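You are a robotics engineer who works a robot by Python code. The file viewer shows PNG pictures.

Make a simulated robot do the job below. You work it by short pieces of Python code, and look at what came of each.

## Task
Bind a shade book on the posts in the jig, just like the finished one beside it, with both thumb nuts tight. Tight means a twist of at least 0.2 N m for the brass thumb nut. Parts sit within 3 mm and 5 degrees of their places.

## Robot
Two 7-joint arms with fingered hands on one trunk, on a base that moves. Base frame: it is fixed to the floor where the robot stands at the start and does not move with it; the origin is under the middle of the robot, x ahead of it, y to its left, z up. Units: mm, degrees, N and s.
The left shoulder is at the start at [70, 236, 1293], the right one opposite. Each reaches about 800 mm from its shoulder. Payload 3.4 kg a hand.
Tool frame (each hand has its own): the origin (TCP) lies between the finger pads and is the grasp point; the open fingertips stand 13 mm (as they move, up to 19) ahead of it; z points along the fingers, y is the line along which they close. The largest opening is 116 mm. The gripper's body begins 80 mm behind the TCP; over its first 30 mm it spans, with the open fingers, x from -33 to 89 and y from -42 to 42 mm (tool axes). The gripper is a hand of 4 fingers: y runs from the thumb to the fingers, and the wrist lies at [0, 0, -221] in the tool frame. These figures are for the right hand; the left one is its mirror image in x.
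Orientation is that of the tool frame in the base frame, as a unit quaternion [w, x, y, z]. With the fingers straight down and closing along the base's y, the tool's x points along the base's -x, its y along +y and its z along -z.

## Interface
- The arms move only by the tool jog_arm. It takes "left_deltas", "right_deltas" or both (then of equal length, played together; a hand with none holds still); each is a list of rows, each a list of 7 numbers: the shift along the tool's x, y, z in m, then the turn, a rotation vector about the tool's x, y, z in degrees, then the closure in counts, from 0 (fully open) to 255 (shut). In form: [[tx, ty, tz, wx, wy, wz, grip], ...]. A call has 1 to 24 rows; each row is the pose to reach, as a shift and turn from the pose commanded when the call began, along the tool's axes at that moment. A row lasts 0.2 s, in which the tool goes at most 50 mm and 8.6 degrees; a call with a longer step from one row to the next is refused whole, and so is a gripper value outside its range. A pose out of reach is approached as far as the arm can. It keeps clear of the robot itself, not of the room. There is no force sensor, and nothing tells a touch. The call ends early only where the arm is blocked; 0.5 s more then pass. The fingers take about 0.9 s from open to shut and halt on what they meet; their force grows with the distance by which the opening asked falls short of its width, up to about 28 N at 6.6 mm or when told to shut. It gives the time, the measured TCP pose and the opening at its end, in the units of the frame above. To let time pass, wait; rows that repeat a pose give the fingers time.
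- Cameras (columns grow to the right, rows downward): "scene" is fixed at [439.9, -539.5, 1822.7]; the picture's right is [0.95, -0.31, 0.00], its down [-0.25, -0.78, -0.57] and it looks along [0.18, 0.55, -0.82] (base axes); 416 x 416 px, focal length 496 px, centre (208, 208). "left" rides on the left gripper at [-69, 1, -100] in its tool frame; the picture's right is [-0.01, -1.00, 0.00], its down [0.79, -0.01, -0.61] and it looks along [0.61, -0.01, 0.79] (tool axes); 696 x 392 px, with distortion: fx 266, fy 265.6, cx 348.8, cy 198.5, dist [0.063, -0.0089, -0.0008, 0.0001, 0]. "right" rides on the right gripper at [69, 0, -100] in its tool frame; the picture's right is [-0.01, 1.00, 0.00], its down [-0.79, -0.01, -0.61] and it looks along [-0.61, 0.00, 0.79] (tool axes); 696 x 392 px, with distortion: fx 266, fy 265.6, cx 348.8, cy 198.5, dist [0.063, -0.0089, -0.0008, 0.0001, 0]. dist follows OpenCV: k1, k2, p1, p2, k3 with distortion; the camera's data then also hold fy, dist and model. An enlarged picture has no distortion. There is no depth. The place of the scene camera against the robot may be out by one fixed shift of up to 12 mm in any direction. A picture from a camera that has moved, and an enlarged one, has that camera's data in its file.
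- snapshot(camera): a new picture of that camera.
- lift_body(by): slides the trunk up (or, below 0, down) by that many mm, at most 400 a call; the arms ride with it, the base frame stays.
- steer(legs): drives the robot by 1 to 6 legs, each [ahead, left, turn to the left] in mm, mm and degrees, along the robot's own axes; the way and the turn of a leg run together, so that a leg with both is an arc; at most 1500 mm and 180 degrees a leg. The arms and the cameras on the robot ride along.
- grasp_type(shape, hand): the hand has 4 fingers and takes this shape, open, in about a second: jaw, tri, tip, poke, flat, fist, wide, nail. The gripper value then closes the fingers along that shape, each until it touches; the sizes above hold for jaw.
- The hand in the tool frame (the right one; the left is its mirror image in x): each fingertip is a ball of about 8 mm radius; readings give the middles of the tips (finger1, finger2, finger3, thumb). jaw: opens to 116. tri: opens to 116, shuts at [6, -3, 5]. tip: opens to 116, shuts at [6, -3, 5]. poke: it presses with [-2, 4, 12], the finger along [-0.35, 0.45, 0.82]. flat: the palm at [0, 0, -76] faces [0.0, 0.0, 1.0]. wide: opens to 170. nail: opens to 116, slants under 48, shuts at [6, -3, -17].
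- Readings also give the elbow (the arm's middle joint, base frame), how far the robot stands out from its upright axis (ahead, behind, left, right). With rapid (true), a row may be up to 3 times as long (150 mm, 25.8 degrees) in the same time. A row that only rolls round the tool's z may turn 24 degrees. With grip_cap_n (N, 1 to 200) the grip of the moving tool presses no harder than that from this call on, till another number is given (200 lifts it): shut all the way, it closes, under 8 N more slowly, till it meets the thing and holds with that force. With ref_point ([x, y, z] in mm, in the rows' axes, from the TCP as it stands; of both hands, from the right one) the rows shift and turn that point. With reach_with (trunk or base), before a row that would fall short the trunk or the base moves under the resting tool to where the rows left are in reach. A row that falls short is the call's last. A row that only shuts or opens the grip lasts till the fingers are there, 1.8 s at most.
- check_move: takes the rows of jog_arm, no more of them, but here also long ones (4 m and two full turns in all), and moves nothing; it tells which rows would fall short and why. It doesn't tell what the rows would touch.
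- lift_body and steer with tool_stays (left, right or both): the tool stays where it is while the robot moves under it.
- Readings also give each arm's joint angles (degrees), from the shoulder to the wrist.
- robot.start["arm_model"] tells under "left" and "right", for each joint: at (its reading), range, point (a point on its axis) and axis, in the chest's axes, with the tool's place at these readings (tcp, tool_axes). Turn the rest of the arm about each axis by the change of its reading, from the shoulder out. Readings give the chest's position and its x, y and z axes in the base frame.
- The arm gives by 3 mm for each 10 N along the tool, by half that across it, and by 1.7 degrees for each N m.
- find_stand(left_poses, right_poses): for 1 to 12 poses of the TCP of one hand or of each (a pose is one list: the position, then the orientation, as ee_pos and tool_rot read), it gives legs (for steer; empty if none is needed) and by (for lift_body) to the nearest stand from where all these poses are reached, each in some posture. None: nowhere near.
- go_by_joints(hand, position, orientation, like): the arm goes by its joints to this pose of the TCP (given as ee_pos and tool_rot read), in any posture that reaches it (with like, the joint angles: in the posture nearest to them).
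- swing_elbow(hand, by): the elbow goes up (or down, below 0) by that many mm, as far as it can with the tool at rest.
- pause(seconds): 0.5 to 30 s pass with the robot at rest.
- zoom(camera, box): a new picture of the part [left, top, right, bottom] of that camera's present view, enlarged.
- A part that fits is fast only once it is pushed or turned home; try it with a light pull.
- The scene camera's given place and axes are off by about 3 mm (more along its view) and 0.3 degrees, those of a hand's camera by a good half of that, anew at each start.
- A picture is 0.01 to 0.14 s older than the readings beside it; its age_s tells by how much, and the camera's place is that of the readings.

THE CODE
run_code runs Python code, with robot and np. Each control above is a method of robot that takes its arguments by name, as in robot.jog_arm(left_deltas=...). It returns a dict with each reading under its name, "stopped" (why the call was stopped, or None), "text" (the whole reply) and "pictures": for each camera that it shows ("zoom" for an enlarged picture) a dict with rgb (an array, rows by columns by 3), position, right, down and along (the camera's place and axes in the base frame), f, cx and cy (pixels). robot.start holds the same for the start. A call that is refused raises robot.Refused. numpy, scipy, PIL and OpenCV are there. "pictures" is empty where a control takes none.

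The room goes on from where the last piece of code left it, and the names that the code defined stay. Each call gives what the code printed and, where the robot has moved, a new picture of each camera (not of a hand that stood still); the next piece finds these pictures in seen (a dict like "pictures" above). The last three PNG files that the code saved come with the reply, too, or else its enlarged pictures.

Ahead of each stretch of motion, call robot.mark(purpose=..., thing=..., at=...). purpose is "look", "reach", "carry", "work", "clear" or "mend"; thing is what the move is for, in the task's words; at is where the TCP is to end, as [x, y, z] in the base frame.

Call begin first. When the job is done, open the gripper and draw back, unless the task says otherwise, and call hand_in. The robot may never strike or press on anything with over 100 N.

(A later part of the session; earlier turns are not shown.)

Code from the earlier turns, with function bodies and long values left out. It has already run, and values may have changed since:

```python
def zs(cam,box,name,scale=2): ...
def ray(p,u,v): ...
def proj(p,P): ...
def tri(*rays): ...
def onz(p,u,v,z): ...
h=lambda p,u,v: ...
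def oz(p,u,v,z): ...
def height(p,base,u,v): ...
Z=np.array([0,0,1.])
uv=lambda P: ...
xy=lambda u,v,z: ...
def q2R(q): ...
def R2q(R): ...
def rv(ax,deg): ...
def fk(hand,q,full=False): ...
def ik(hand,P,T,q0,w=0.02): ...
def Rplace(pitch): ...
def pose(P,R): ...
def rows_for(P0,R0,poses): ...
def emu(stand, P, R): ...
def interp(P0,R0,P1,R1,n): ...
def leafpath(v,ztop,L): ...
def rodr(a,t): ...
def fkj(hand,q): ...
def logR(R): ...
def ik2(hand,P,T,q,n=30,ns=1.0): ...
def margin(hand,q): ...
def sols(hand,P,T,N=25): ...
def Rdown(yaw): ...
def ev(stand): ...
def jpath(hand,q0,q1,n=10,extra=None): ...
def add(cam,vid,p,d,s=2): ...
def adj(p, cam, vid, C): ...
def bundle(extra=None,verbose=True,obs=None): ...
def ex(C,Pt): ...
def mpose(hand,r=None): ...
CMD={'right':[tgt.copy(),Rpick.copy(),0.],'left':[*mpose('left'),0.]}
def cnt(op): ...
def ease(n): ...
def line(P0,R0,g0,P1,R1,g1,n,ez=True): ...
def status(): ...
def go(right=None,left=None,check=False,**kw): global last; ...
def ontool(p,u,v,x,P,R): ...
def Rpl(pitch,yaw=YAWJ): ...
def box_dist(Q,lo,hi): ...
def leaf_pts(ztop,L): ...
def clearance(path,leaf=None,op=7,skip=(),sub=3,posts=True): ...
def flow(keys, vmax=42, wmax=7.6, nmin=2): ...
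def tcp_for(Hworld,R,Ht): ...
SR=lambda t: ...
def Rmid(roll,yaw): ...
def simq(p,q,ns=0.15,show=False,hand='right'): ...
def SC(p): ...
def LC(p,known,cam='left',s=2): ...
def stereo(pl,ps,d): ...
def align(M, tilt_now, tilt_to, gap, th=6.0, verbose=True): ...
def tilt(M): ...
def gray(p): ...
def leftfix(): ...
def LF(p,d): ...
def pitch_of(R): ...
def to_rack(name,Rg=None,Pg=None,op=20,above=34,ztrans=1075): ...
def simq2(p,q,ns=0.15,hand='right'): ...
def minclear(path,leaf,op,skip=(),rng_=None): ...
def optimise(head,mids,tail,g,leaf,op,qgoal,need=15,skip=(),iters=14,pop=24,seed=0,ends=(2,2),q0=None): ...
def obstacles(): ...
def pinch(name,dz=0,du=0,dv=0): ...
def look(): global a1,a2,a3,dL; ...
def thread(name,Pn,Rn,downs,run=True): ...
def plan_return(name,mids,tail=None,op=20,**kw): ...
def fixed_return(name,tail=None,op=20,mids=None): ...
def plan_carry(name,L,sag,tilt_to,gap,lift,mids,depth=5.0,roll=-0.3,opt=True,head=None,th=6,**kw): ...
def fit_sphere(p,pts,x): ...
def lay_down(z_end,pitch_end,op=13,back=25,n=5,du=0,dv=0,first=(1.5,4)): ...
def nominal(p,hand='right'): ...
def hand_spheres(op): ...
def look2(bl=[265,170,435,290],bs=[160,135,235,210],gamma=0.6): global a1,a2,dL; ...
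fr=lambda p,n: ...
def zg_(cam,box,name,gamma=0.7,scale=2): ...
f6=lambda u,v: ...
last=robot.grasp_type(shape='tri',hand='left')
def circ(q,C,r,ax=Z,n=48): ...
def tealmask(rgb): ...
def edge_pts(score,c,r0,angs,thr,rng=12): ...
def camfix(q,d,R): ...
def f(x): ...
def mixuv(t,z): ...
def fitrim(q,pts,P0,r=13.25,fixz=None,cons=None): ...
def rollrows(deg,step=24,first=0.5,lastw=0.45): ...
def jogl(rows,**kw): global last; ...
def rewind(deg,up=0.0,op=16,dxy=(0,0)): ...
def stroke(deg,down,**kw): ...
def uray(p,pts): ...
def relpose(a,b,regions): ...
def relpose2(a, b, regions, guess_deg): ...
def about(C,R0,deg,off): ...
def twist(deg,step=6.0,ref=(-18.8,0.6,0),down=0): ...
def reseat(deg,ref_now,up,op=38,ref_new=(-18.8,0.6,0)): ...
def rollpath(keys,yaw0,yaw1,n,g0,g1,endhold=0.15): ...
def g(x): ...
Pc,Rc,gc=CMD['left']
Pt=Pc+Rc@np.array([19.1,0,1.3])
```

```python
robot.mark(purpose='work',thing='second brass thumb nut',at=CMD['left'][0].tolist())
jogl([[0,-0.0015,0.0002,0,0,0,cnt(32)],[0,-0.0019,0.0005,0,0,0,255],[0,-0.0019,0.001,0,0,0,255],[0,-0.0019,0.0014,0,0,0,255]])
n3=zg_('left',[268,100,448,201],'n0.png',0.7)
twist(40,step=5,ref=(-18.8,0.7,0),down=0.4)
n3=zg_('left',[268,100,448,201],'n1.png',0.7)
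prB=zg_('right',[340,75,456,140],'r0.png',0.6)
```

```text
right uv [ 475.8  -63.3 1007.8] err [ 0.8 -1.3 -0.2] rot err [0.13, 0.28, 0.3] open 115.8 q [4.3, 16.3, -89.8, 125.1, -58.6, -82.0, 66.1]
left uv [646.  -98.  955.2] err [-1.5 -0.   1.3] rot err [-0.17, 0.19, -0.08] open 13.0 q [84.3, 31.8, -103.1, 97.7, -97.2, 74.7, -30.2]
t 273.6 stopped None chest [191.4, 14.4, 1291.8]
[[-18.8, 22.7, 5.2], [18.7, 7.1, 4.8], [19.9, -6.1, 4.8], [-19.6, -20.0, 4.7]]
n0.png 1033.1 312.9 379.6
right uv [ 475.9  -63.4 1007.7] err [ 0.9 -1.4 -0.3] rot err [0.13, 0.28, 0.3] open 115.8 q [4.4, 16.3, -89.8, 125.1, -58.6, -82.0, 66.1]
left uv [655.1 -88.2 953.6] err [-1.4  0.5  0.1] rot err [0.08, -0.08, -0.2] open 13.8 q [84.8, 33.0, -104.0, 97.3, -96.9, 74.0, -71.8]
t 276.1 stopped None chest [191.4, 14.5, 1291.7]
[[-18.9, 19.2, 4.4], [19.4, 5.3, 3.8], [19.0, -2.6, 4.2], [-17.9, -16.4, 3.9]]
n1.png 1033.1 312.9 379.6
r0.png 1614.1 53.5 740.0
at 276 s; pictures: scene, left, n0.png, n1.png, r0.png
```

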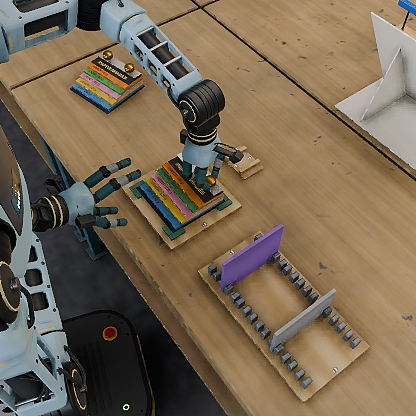

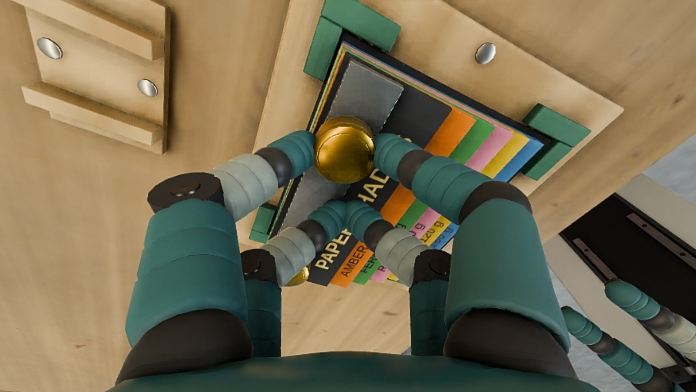

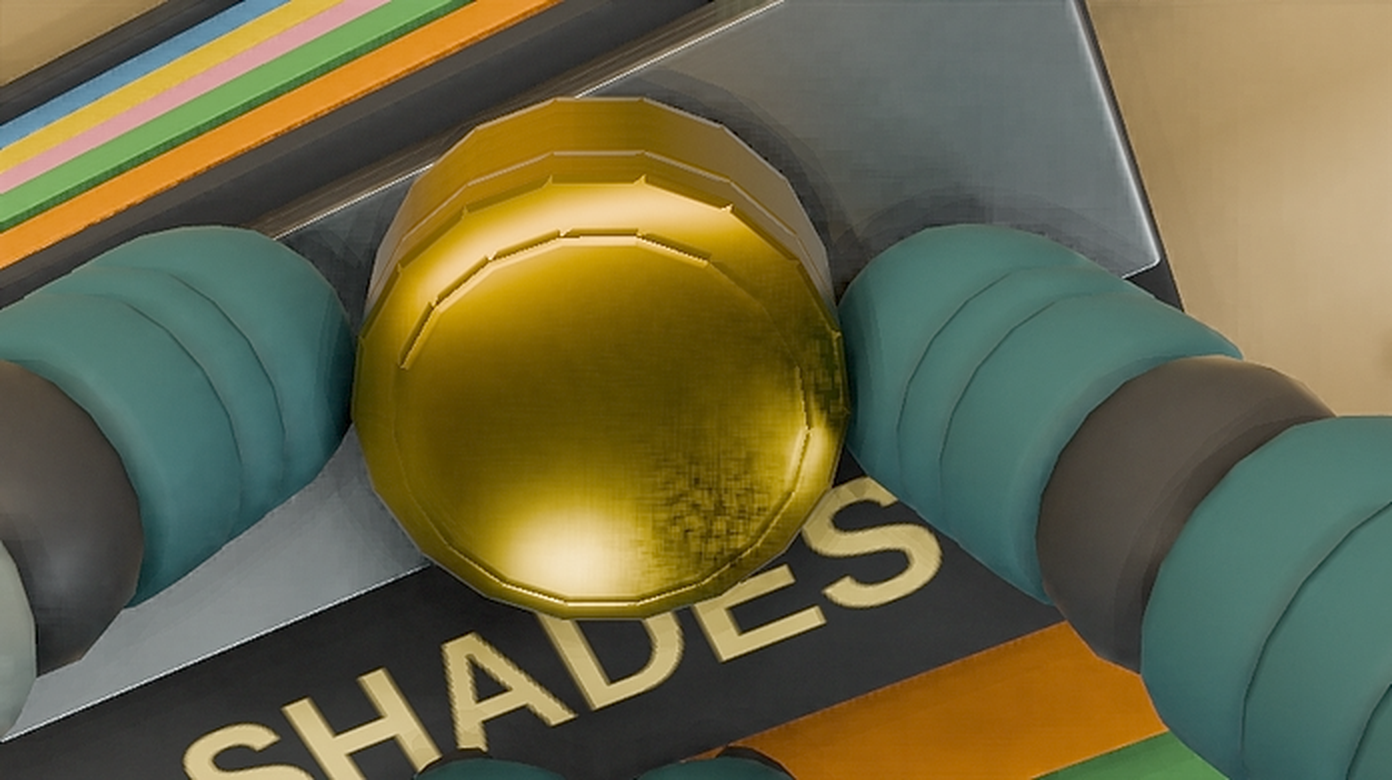

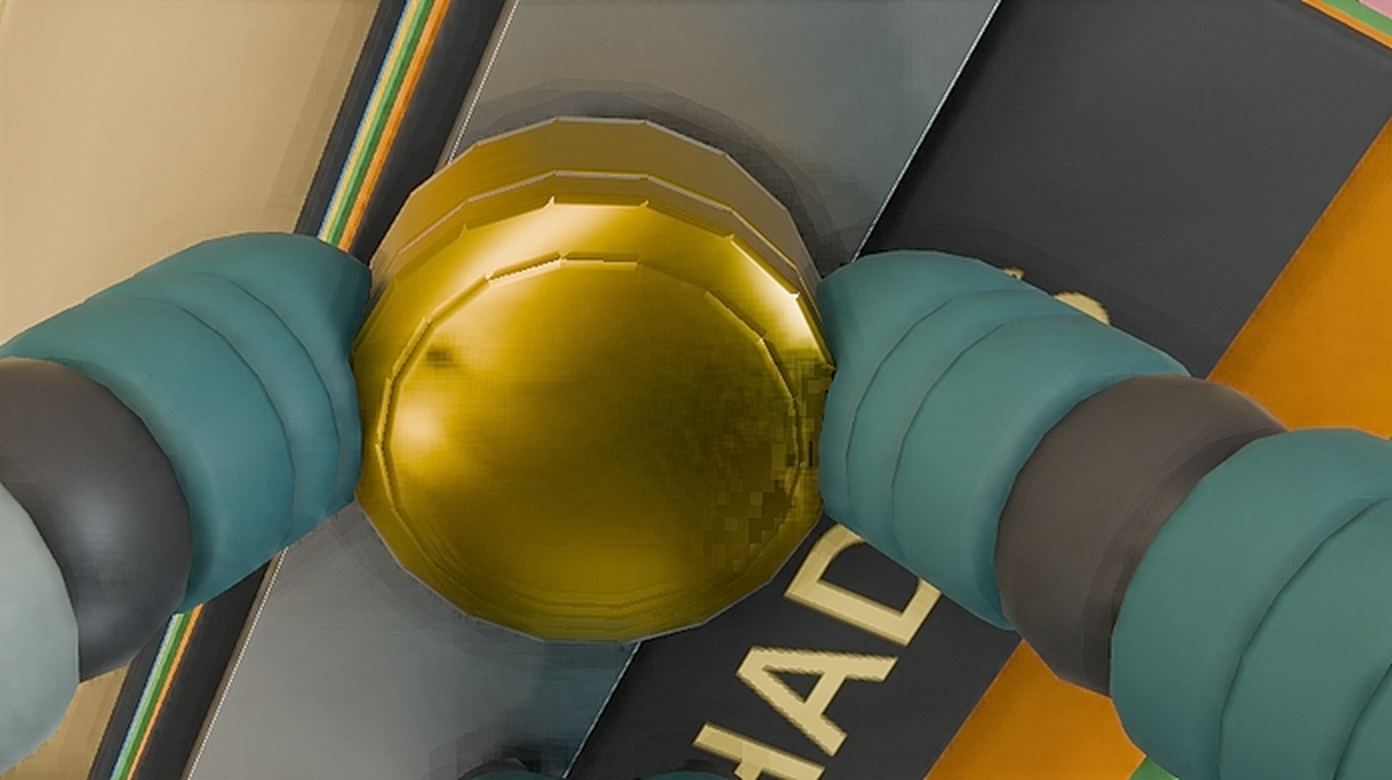

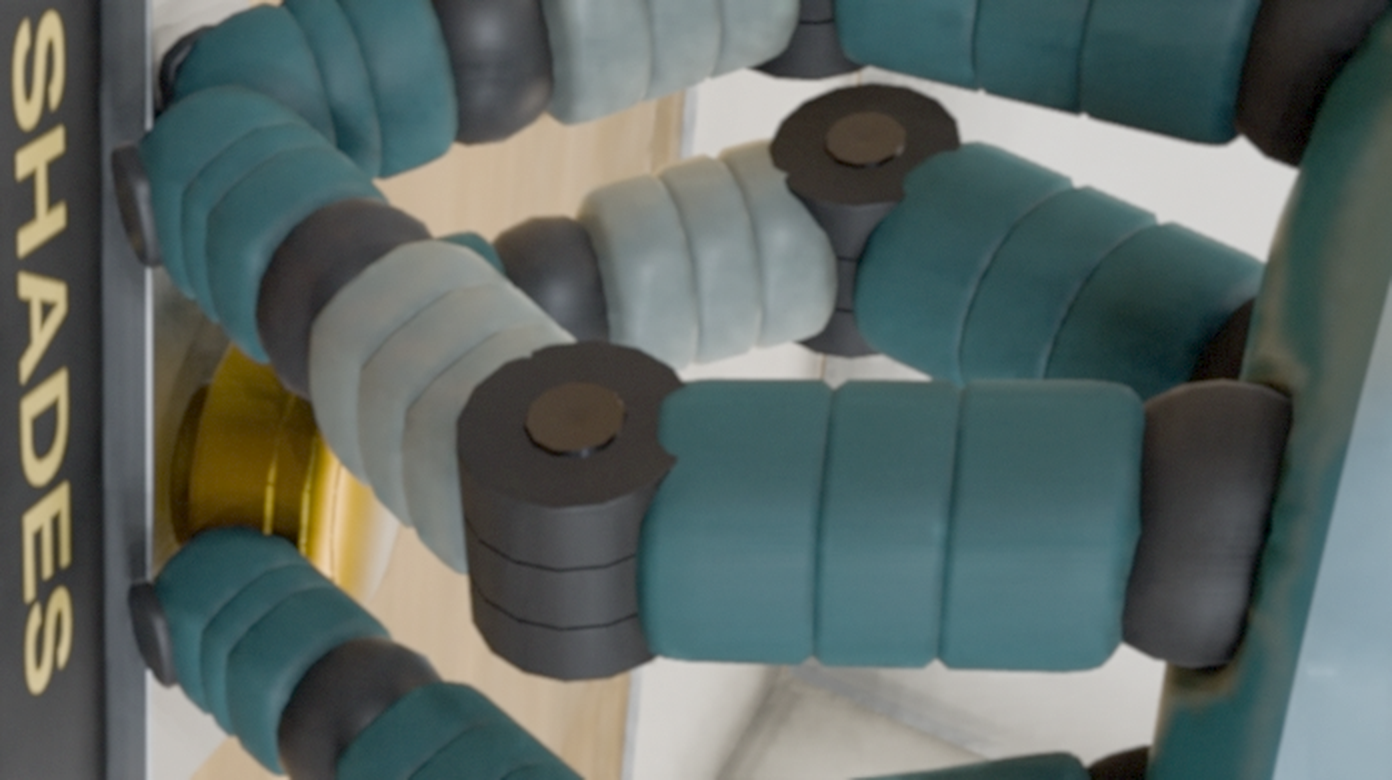

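```python
robot.mark(purpose='work',thing='second brass thumb nut',at=CMD['left'][0].tolist())
twist(20,step=5,ref=(-18.0,1.2,0),down=0.3)
n3=zg_('left',[268,100,448,201],'n1.png',0.7)
prB=zg_('right',[340,75,456,140],'r0.png',0.6)
```

```text
right uv [ 475.9  -63.2 1007.7] err [ 0.9 -1.2 -0.3] rot err [0.13, 0.28, 0.3] open 115.8 q [4.4, 16.3, -89.8, 125.1, -58.6, -82.0, 66.1]
left uv [661.4 -85.9 951.8] err [-1.   0.9 -1.4] rot err [0.14, -0.18, 0.19] open 13.8 q [85.1, 33.1, -104.2, 96.3, -96.5, 73.8, -92.7]
t 277.7 stopped None chest [191.2, 14.6, 1291.7]
[[-18.9, 19.2, 4.4], [19.4, 5.3, 3.8], [19.0, -2.6, 4.2], [-17.9, -16.4, 3.9]]
n1.png 1033.1 312.9 379.6
r0.png 1614.1 53.5 740.0
at 278 s; pictures: scene, left, n1.png, r0.png
```

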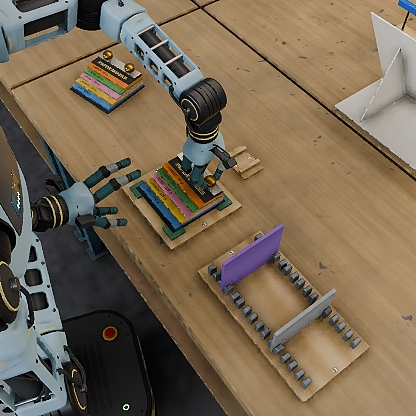

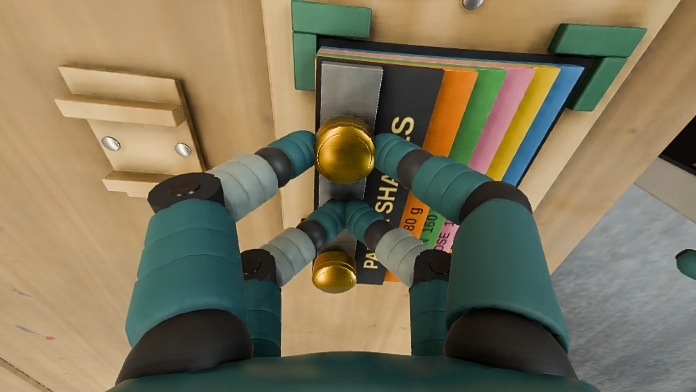

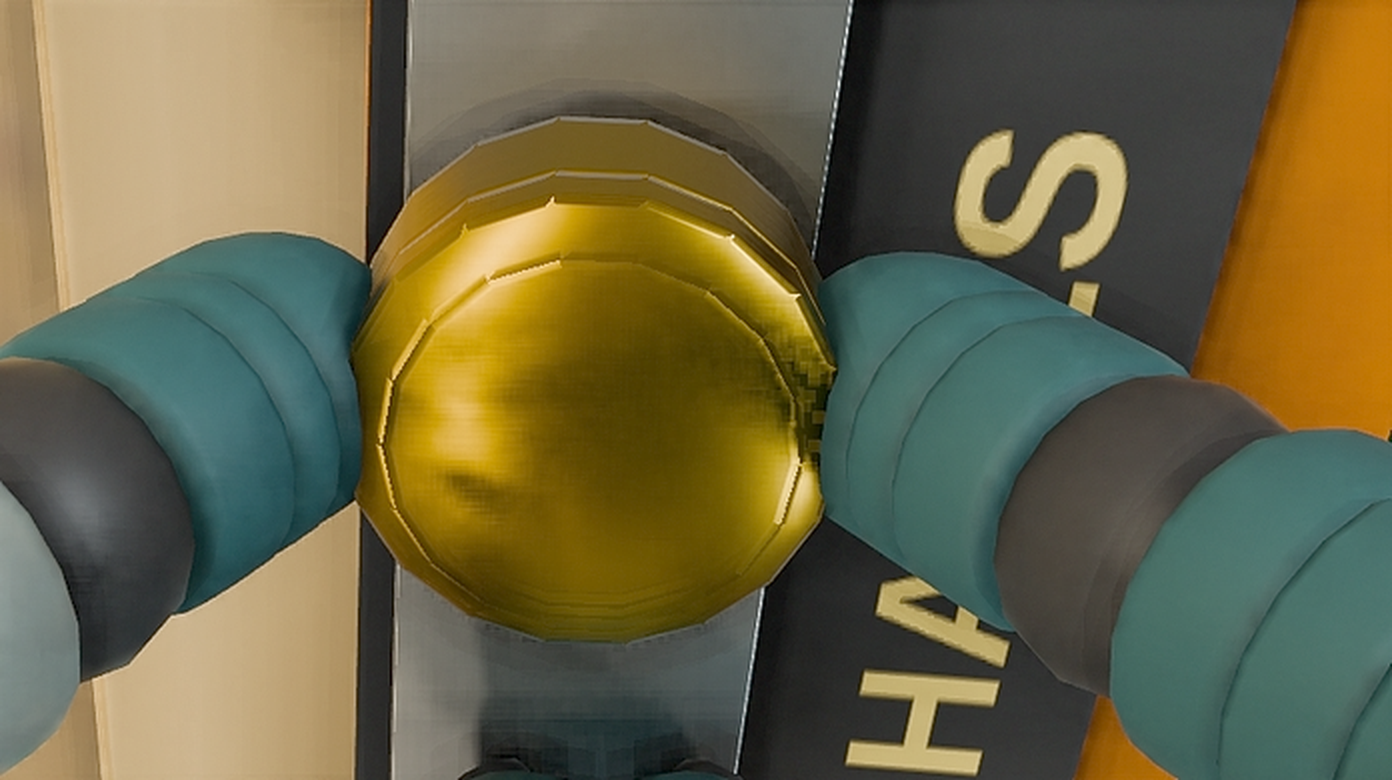

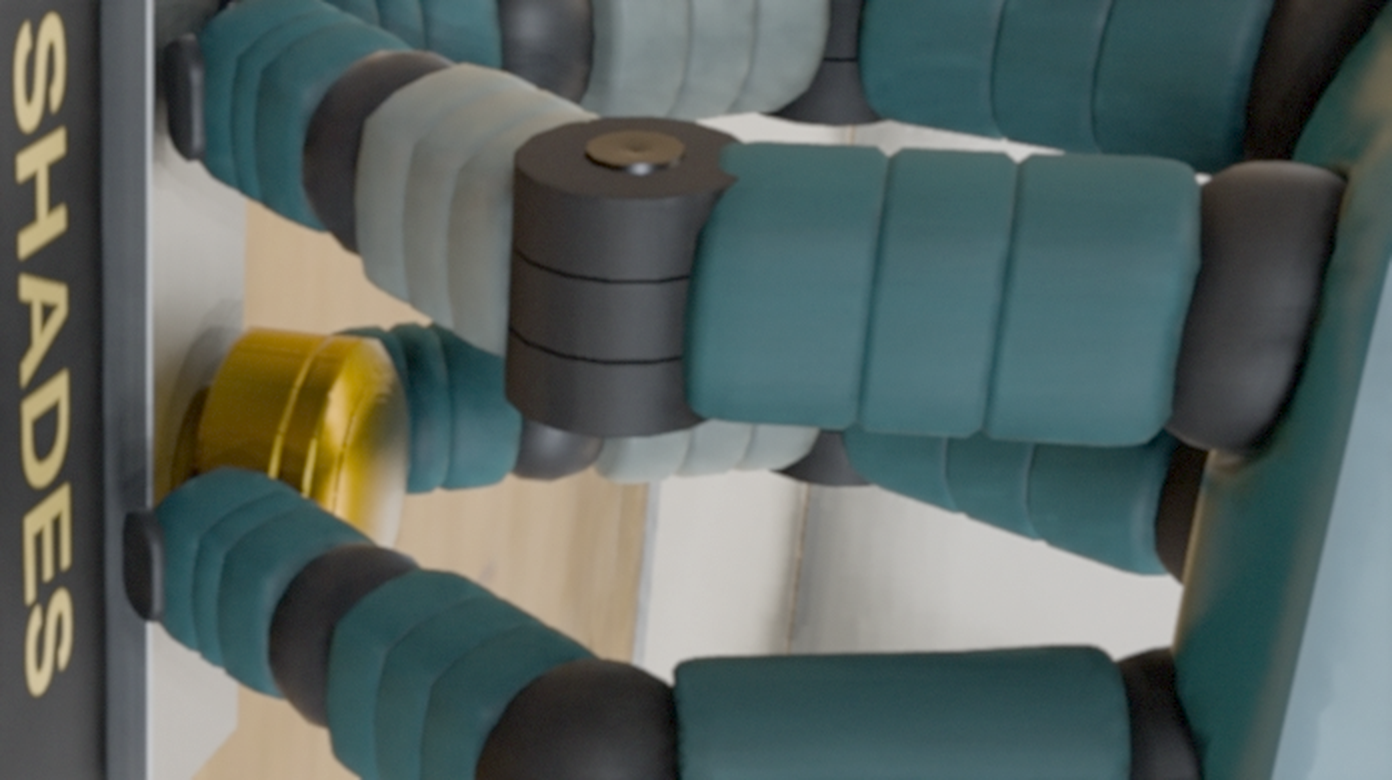

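```python
robot.mark(purpose='work',thing='second brass thumb nut',at=CMD['left'][0].tolist())
twist(36,step=6,ref=(-18.0,1.2,0),down=0.2)
n3=zg_('left',[268,100,448,201],'n1.png',0.7)
prB=zg_('right',[340,75,456,140],'r0.png',0.6)
```

```text
right uv [ 476.   -63.4 1007.7] err [ 1.  -1.4 -0.3] rot err [0.13, 0.28, 0.3] open 115.8 q [4.3, 16.4, -89.9, 124.7, -58.8, -81.8, 66.6]
left uv [671.7 -88.3 952.4] err [-1.7  0.4 -0.6] rot err [-0.07, -0.15, 0.2] open 12.4 q [85.4, 32.2, -105.0, 93.5, -95.3, 72.8, -130.5]
t 280.0 stopped None chest [191.4, 14.7, 1293.8]
[[-18.7, 17.2, 3.0], [19.1, 4.6, 2.6], [18.6, -2.4, 2.7], [-19.0, -14.6, 3.0]]
n1.png 1033.1 312.9 379.6
r0.png 1614.1 53.5 740.0
at 280 s; pictures: scene, left, n1.png, r0.png
```

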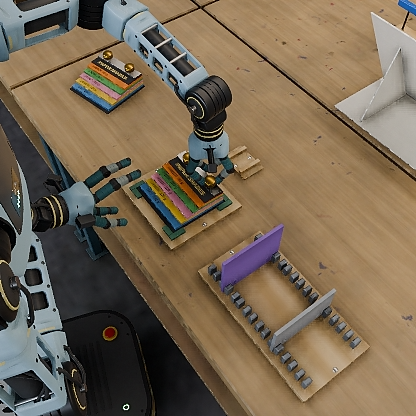

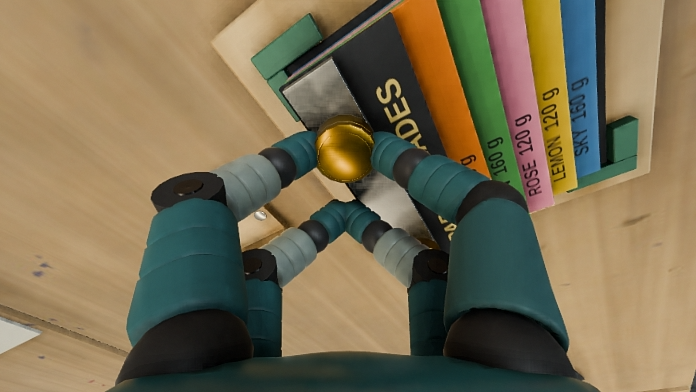

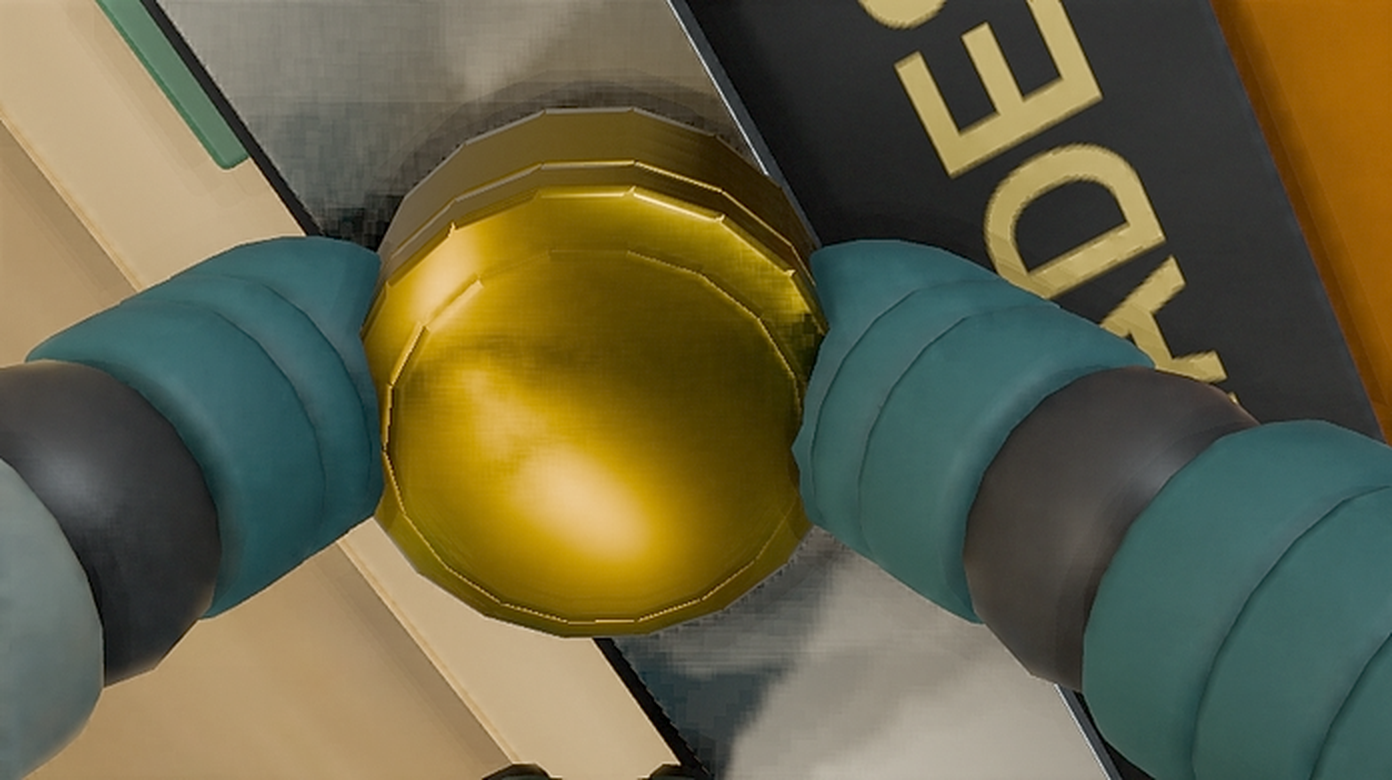

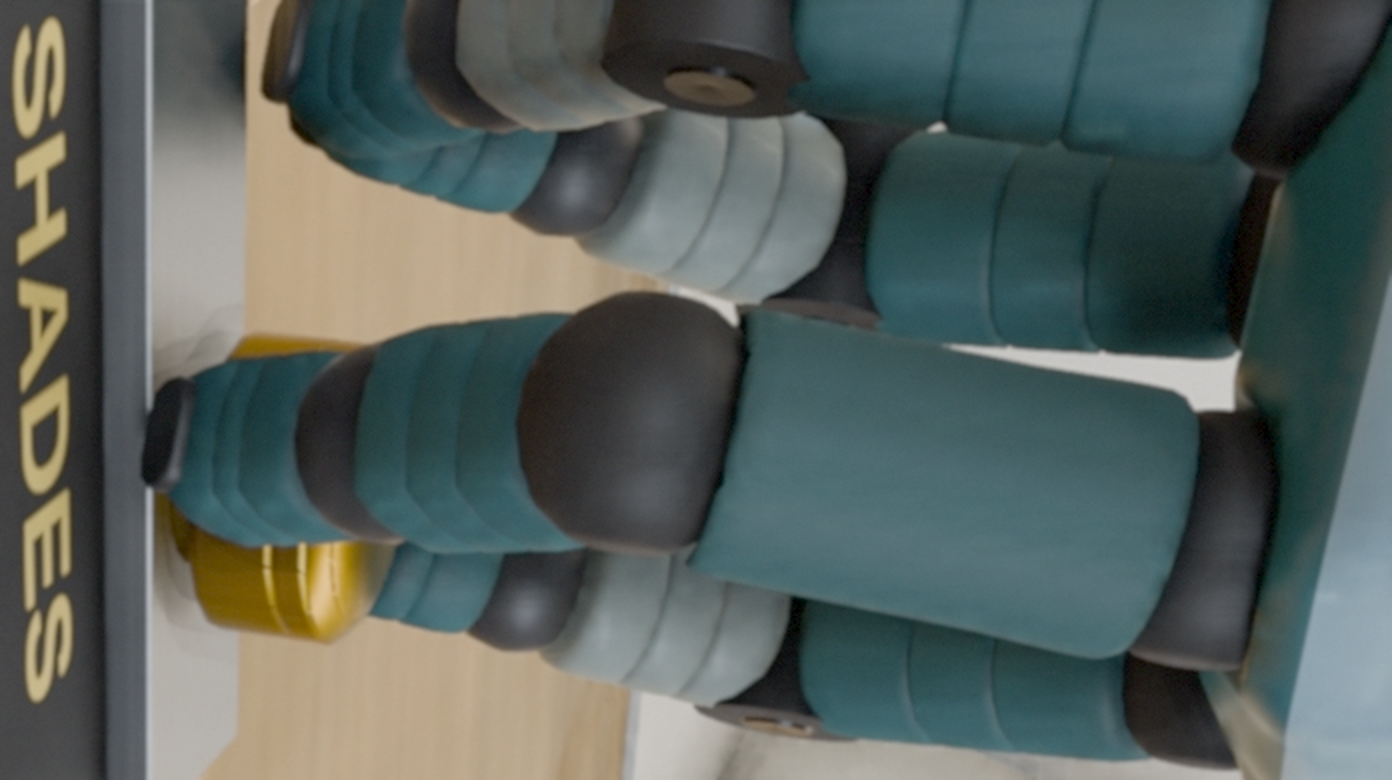

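```python
robot.mark(purpose='work',thing='second brass thumb nut',at=CMD['left'][0].tolist())
twist(15,step=4.5,ref=(-18.3,1.2,0),down=0.3)
n3=zg_('left',[268,100,448,201],'n1.png',0.7)
prB=zg_('right',[340,75,456,140],'r0.png',0.6)
```

```text
right uv [ 476.2  -63.3 1007.6] err [ 1.2 -1.3 -0.4] rot err [0.13, 0.28, 0.3] open 115.8 q [4.3, 16.4, -89.9, 124.7, -58.8, -81.8, 66.6]
left uv [675.2 -91.4 954.1] err [-2.1  0.2  1.4] rot err [0.27, -0.18, 0.35] open 12.4 q [85.5, 31.2, -105.0, 92.1, -95.0, 73.0, -145.9]
t 281.5 stopped None chest [191.6, 14.7, 1293.8]
[[-18.9, 18.6, 3.1], [19.1, 4.6, 2.6], [18.6, -2.4, 2.7], [-19.0, -14.6, 3.0]]
n1.png 1033.1 312.9 379.6
r0.png 1614.1 53.5 740.0
at 281 s; pictures: scene, left, n1.png, r0.png
```

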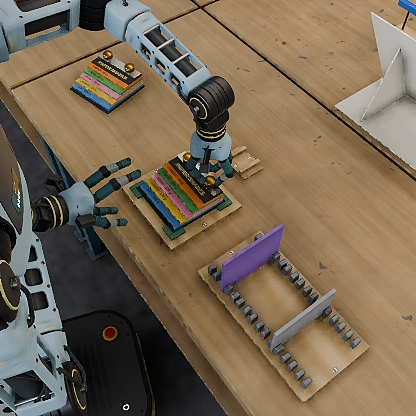

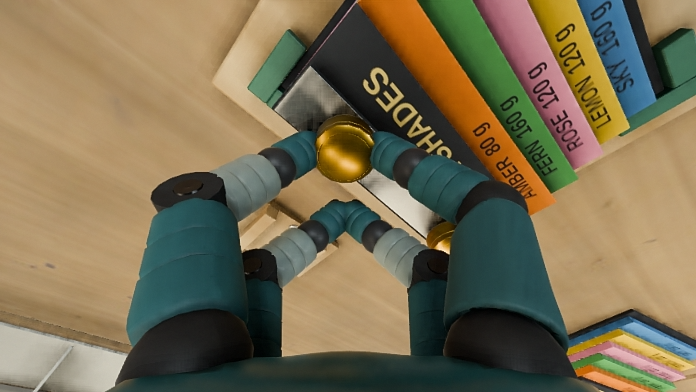

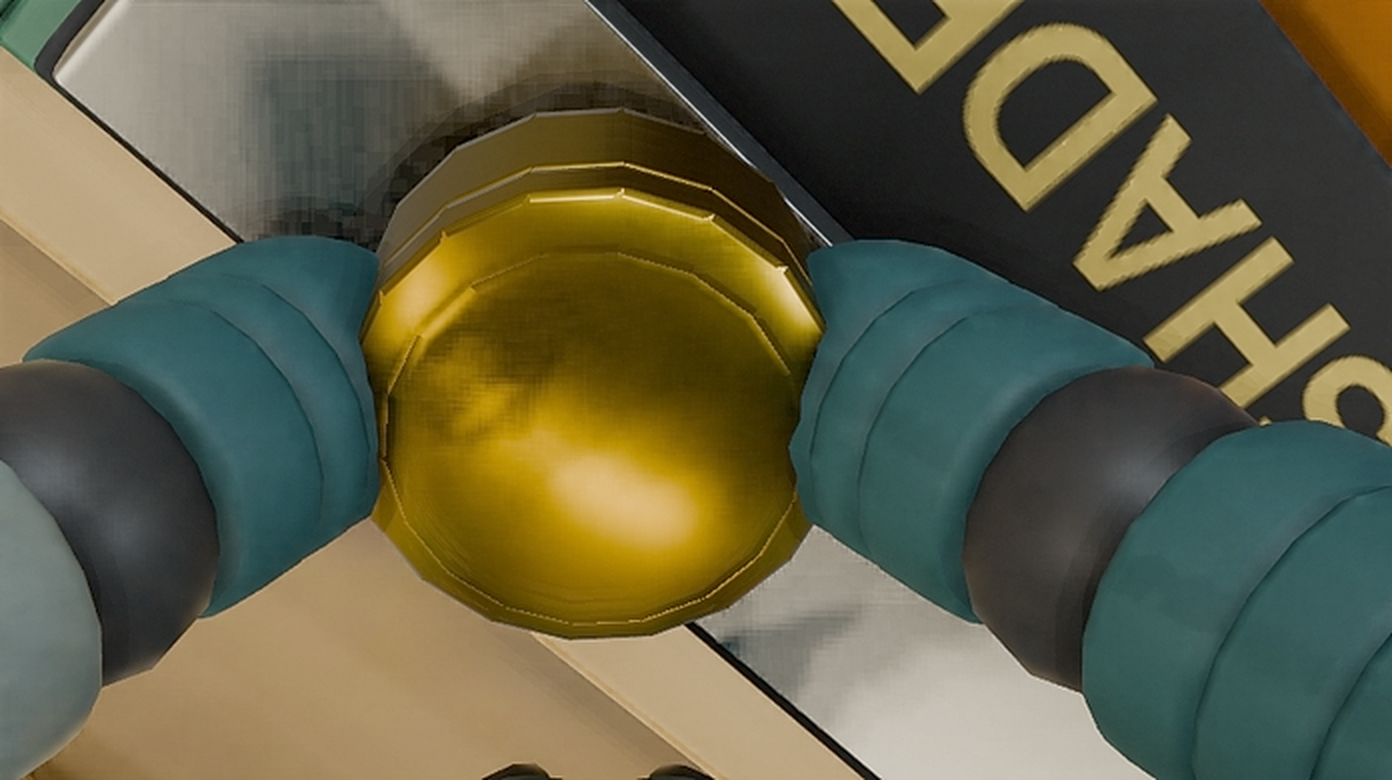

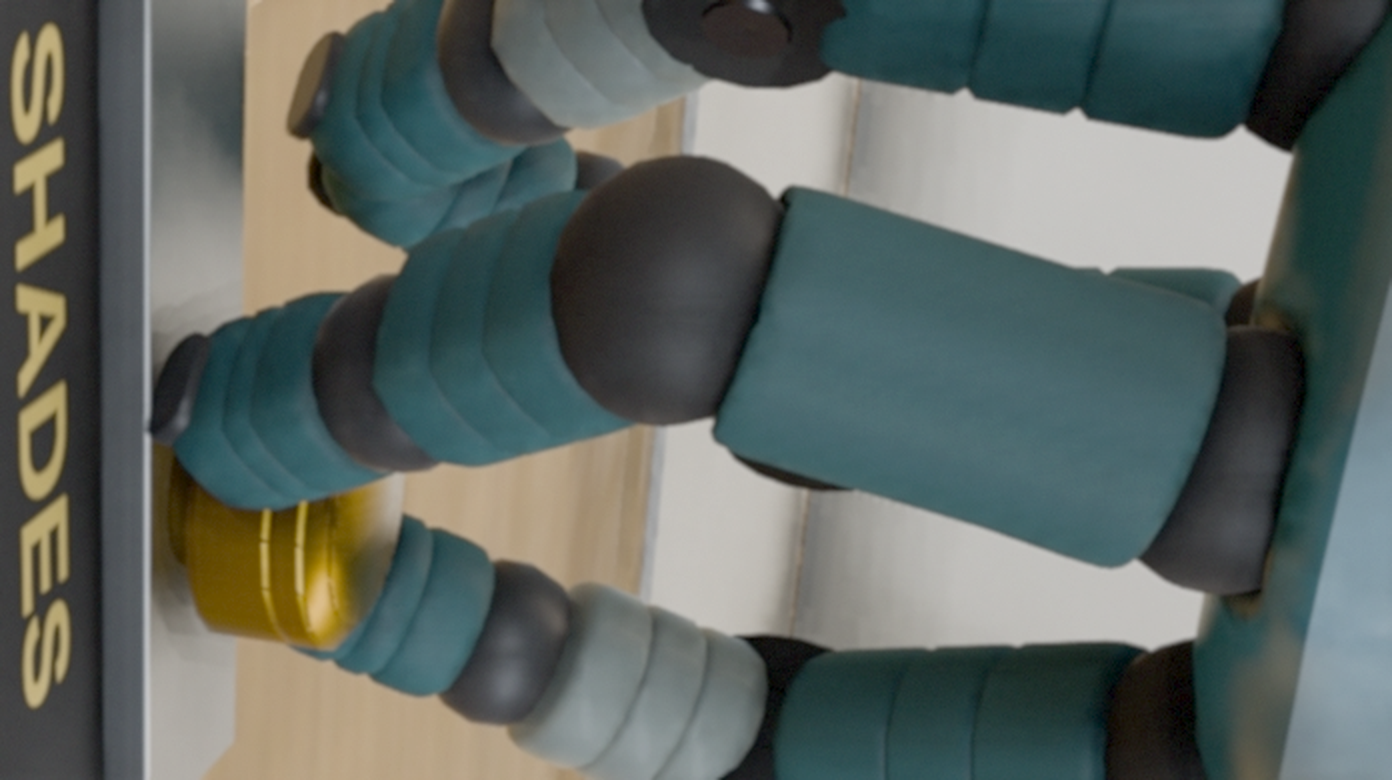

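```python
robot.mark(purpose='work',thing='second brass thumb nut',at=CMD['left'][0].tolist())
twist(16,step=4.5,ref=(-18.3,1.2,0),down=0.0)
n3=zg_('left',[268,100,448,201],'n1.png',0.7)
prB=zg_('right',[340,75,456,140],'r0.png',0.6)
```

```text
right uv [ 476.1  -63.4 1007.6] err [ 1.1 -1.4 -0.4] rot err [0.13, 0.28, 0.3] open 115.8 q [4.3, 16.4, -89.9, 124.7, -58.8, -81.8, 66.6]
left uv [678.9 -94.7 953.7] err [-1.5  0.8  1. ] rot err [0.12, -0.11, 0.4] open 12.4 q [85.4, 30.3, -104.9, 90.6, -94.6, 72.9, -162.4]
t 282.9 stopped None chest [191.6, 14.6, 1293.8]
[[-18.9, 18.6, 3.1], [19.1, 4.6, 2.6], [18.6, -2.4, 2.7], [-19.0, -14.6, 3.0]]
n1.png 1033.1 312.9 379.6
r0.png 1614.1 53.5 740.0
at 283 s; pictures: scene, left, n1.png, r0.png
```

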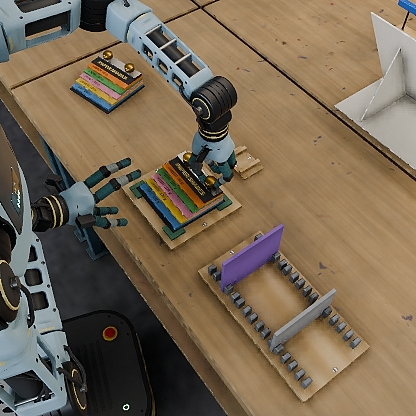

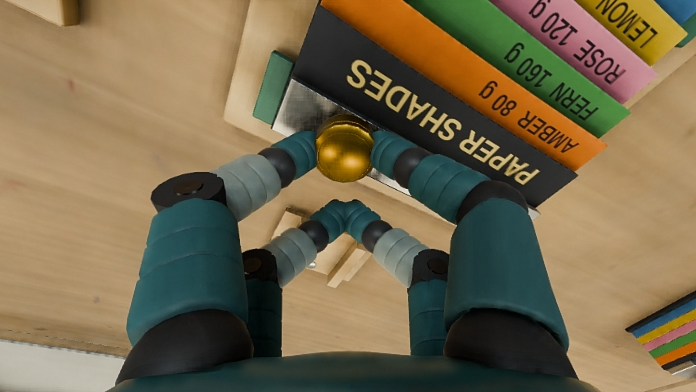

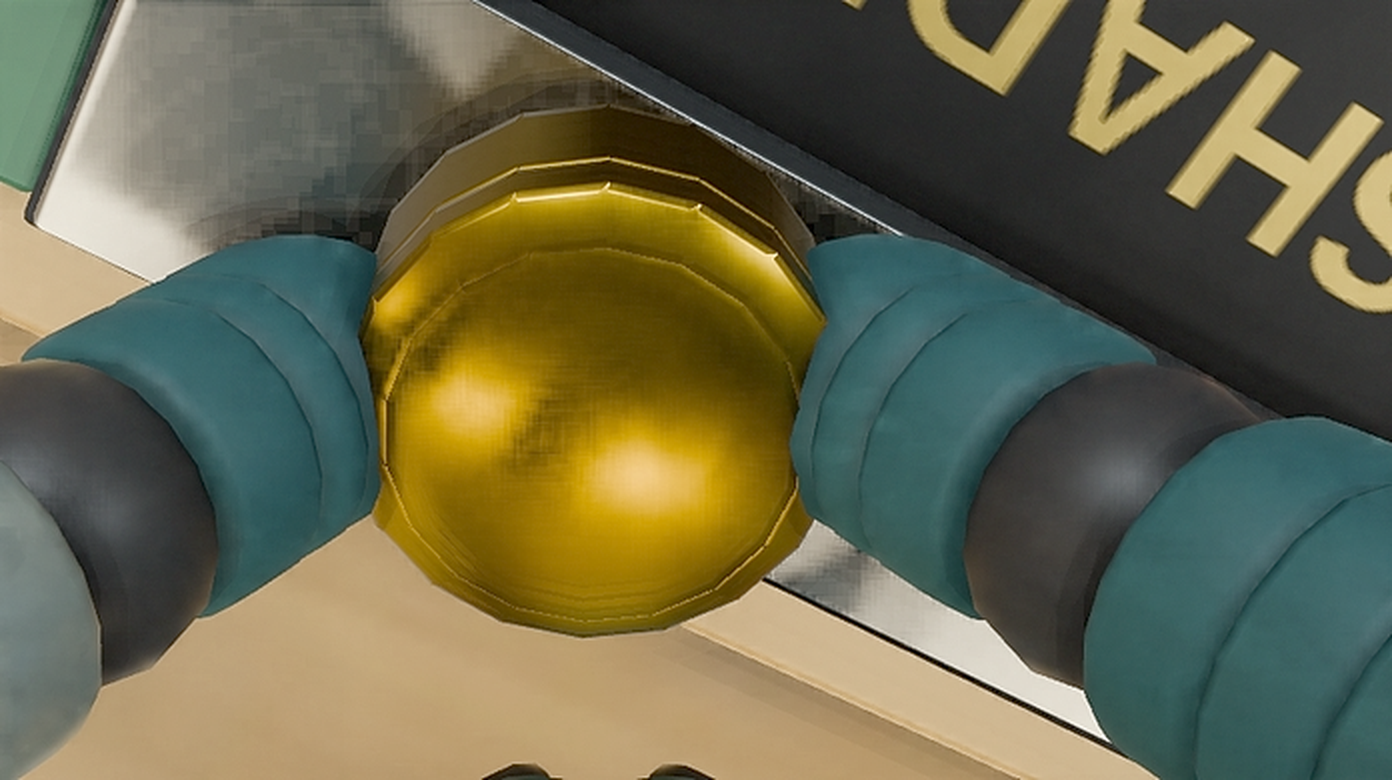

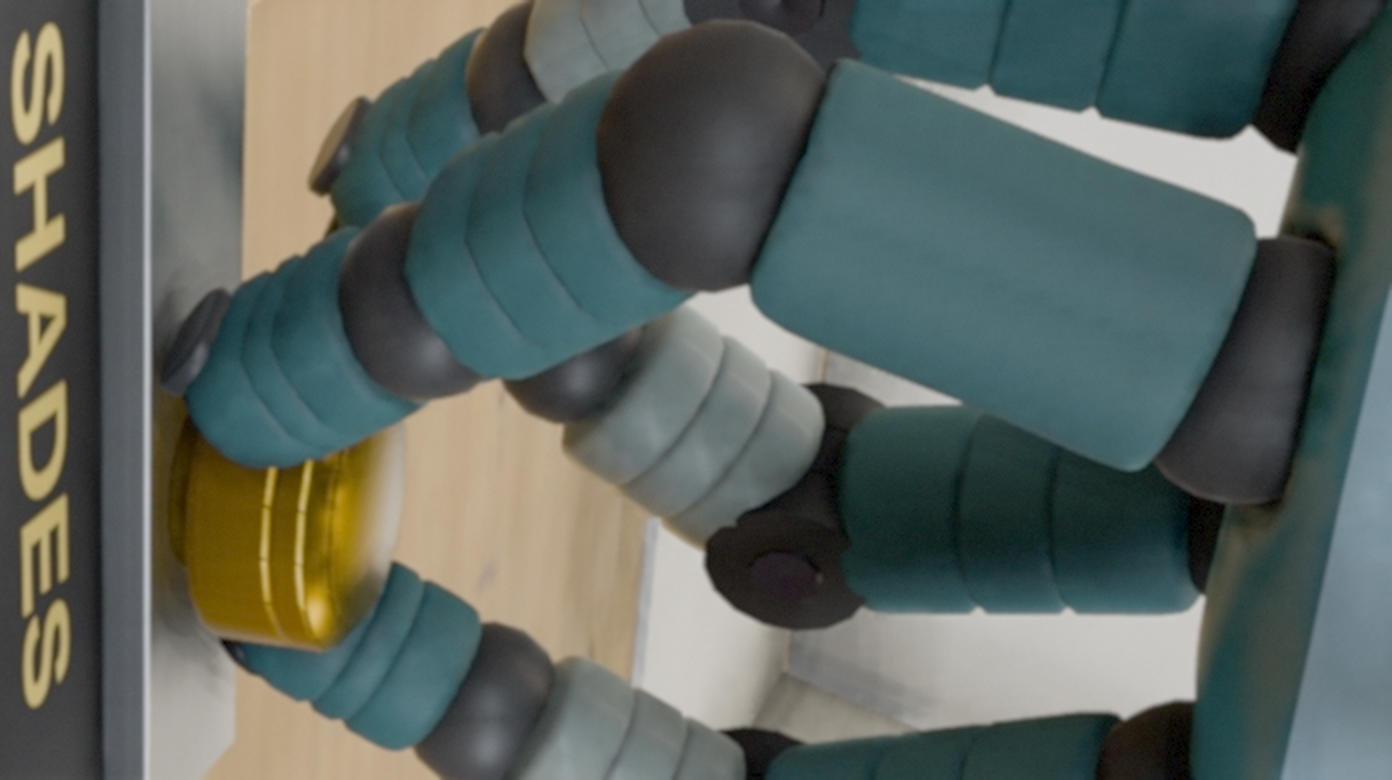

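```python
d0=robot.snapshot(camera='left')['pictures']['left']
robot.mark(purpose='work',thing='second brass thumb nut',at=CMD['left'][0].tolist())
jogl([[0,0,-0.0003,0,0,0,cnt(20)],[0,0,-0.001,0,0,0,cnt(38)]])
d1=robot.snapshot(camera='left')['pictures']['left']
REG7=[([(345,55),(380,60),(545,165),(525,190),(480,160),(350,95)],936.6),([(0,240),(110,240),(100,380),(0,380)],882.5),([(5,5),(85,5),(80,35),(5,25)],896),([(450,10),(660,10),(680,70),(600,130),(470,110)],920),([(630,290),(690,280),(690,380),(660,380)],905)]
relpose2(d0,d1,REG7,0)
reseat(45,(-18.3,1.2,0),1.2,ref_new=(-18.6,1.0,0))
n3=zg_('left',[268,100,448,201],'n1.png',0.7)
prB=zg_('right',[340,75,456,140],'r0.png',0.6)
```

```text
right uv [ 475.9  -63.2 1007.7] err [ 0.9 -1.2 -0.3] rot err [0.13, 0.28, 0.3] open 115.8 q [4.3, 16.4, -89.9, 124.7, -58.7, -81.7, 66.6]
left uv [679.6 -95.4 954. ] err [-0.8  0.1  0.3] rot err [0.11, 0.12, -0.01] open 38.6 q [85.4, 30.2, -104.7, 90.2, -94.3, 73.1, -163.3]
t 285.3 stopped None chest [190.2, 13.7, 1294.1]
[[-18.4, 27.2, 4.4], [18.9, 26.6, 4.4], [19.7, -27.0, 5.6], [-19.2, -26.0, 4.4]]
107 pts  shift [0.2, 0.36, 1.46] rot [-0.035, 0.037, -0.466] med res 0.09
right uv [ 475.9  -63.1 1007.7] err [ 0.9 -1.1 -0.3] rot err [0.13, 0.28, 0.3] open 115.8 q [4.3, 16.5, -89.9, 124.4, -58.8, -81.6, 66.9]
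left uv [667.5 -86.7 954.8] err [-2.   0.2 -0.1] rot err [-0.05, 0.1, 0.09] open 38.6 q [84.8, 32.7, -104.3, 94.3, -95.8, 73.3, -116.4]
t 287.5 stopped None chest [190.6, 15.3, 1295.2]
[[-18.4, 27.2, 4.4], [18.9, 26.6, 4.4], [19.7, -27.0, 5.6], [-19.2, -26.0, 4.4]]
n1.png 1033.1 312.9 379.6
r0.png 1614.1 53.5 740.0
at 287 s; pictures: scene, left, n1.png, r0.png
```

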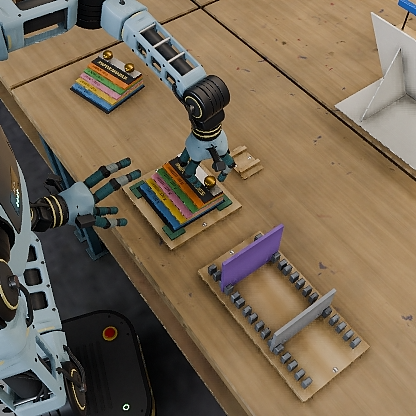

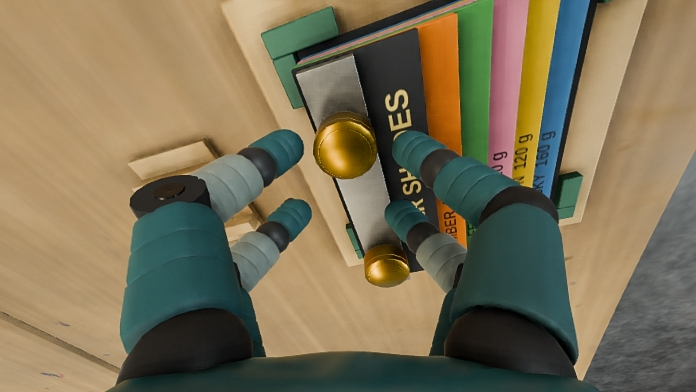

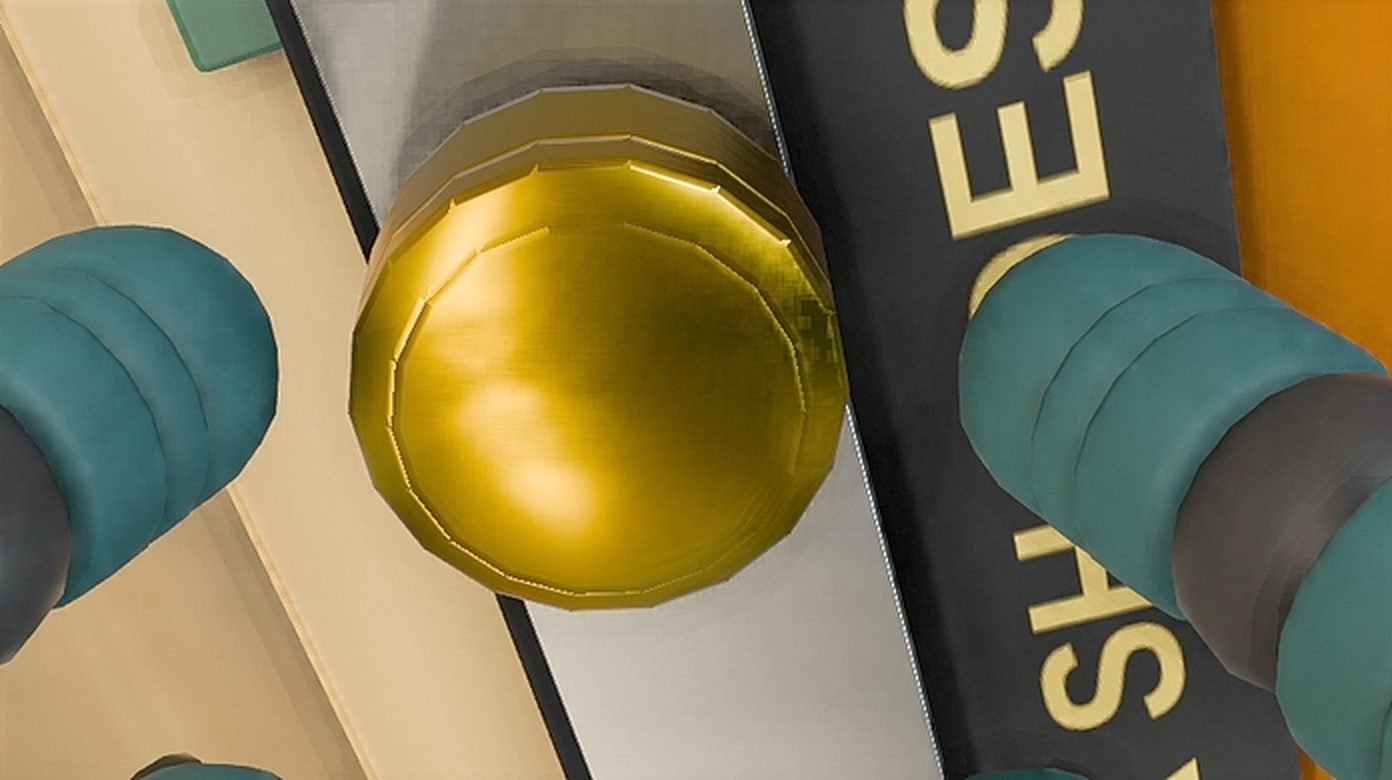

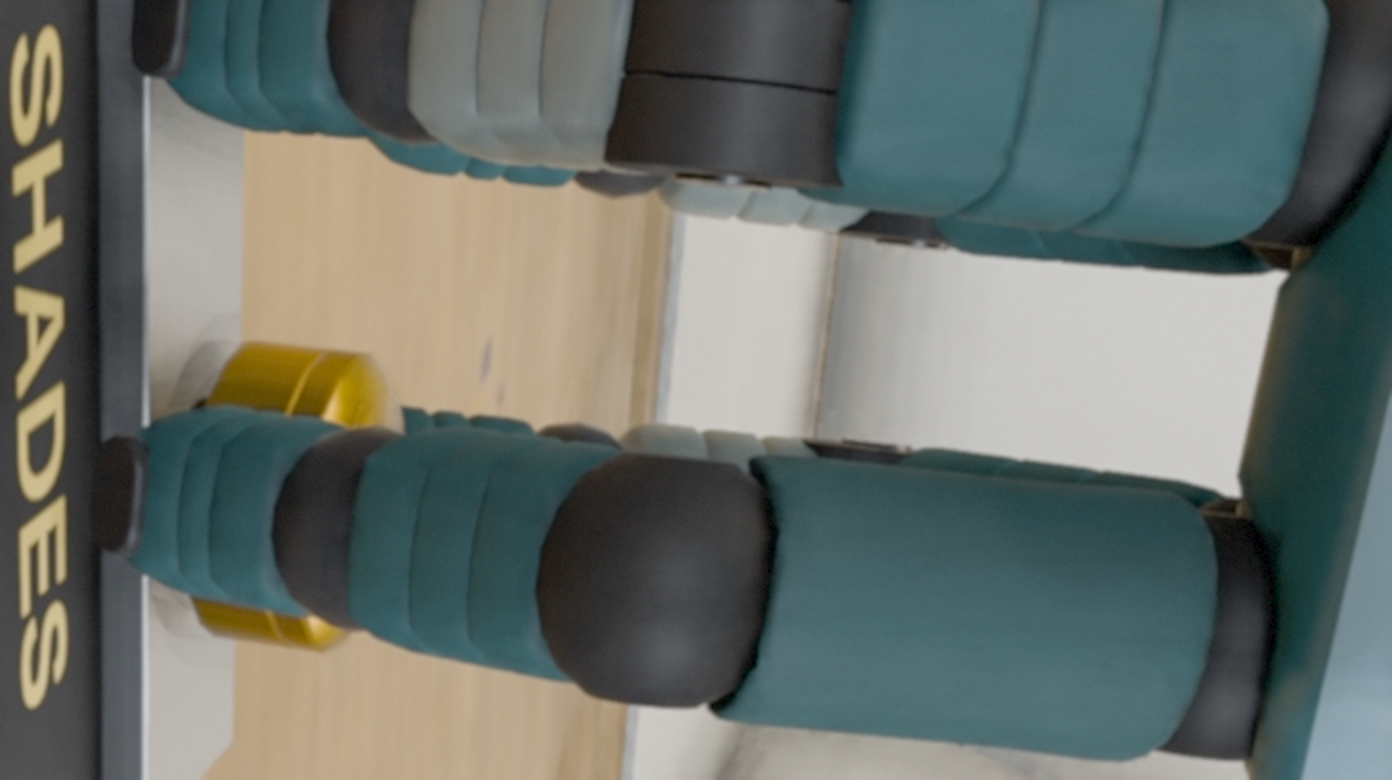

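```python
robot.mark(purpose='work',thing='second brass thumb nut',at=CMD['left'][0].tolist())
jogl([[0,0,0.0003,0,0,0,cnt(30)],[0,0,0.0003,0,0,0,255]]+[[0,0,0.0003+0.0003*k,0,0,0,255] for k in range(1,7)])
n3=zg_('left',[268,100,448,201],'n0.png',0.7)
twist(20,step=4,ref=(-18.4,1.0,0),down=0.0)
n3=zg_('left',[268,100,448,201],'n1.png',0.7)
prB=zg_('right',[340,75,456,140],'r0.png',0.6)
```

```text
right uv [ 475.8  -63.  1007.7] err [ 0.8 -1.  -0.3] rot err [0.13, 0.28, 0.3] open 115.8 q [4.3, 16.5, -89.9, 124.4, -58.8, -81.6, 66.9]
left uv [667.6 -87.4 953.4] err [-1.8 -0.5  0.6] rot err [-0.05, 0.1, 0.09] open 23.4 q [84.6, 32.5, -104.4, 94.2, -96.0, 73.1, -116.4]
t 289.6 stopped None chest [190.9, 15.4, 1295.2]
[[-19.3, 19.4, 4.1], [18.8, 5.4, -0.7], [19.0, -4.9, -1.3], [-19.6, -17.0, 2.1]]
n0.png 1033.1 312.9 379.6
right uv [ 476.   -63.1 1007.7] err [ 1.  -1.1 -0.3] rot err [0.13, 0.28, 0.3] open 115.8 q [4.3, 16.5, -89.9, 124.4, -58.8, -81.6, 66.9]
left uv [674.9 -90.  952. ] err [-0.4 -0.4 -0.8] rot err [-0.11, -0.03, 0.64] open 22.9 q [84.7, 31.7, -104.3, 92.2, -95.4, 73.0, -137.1]
t 291.3 stopped None chest [191.1, 15.5, 1295.2]
[[-19.0, 17.2, 4.7], [18.8, 5.4, -0.7], [19.0, -4.9, -1.3], [-20.0, -17.1, 3.3]]
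n1.png 1033.1 312.9 379.6
r0.png 1614.1 53.5 740.0
at 291 s; pictures: scene, left, n0.png, n1.png, r0.png
```

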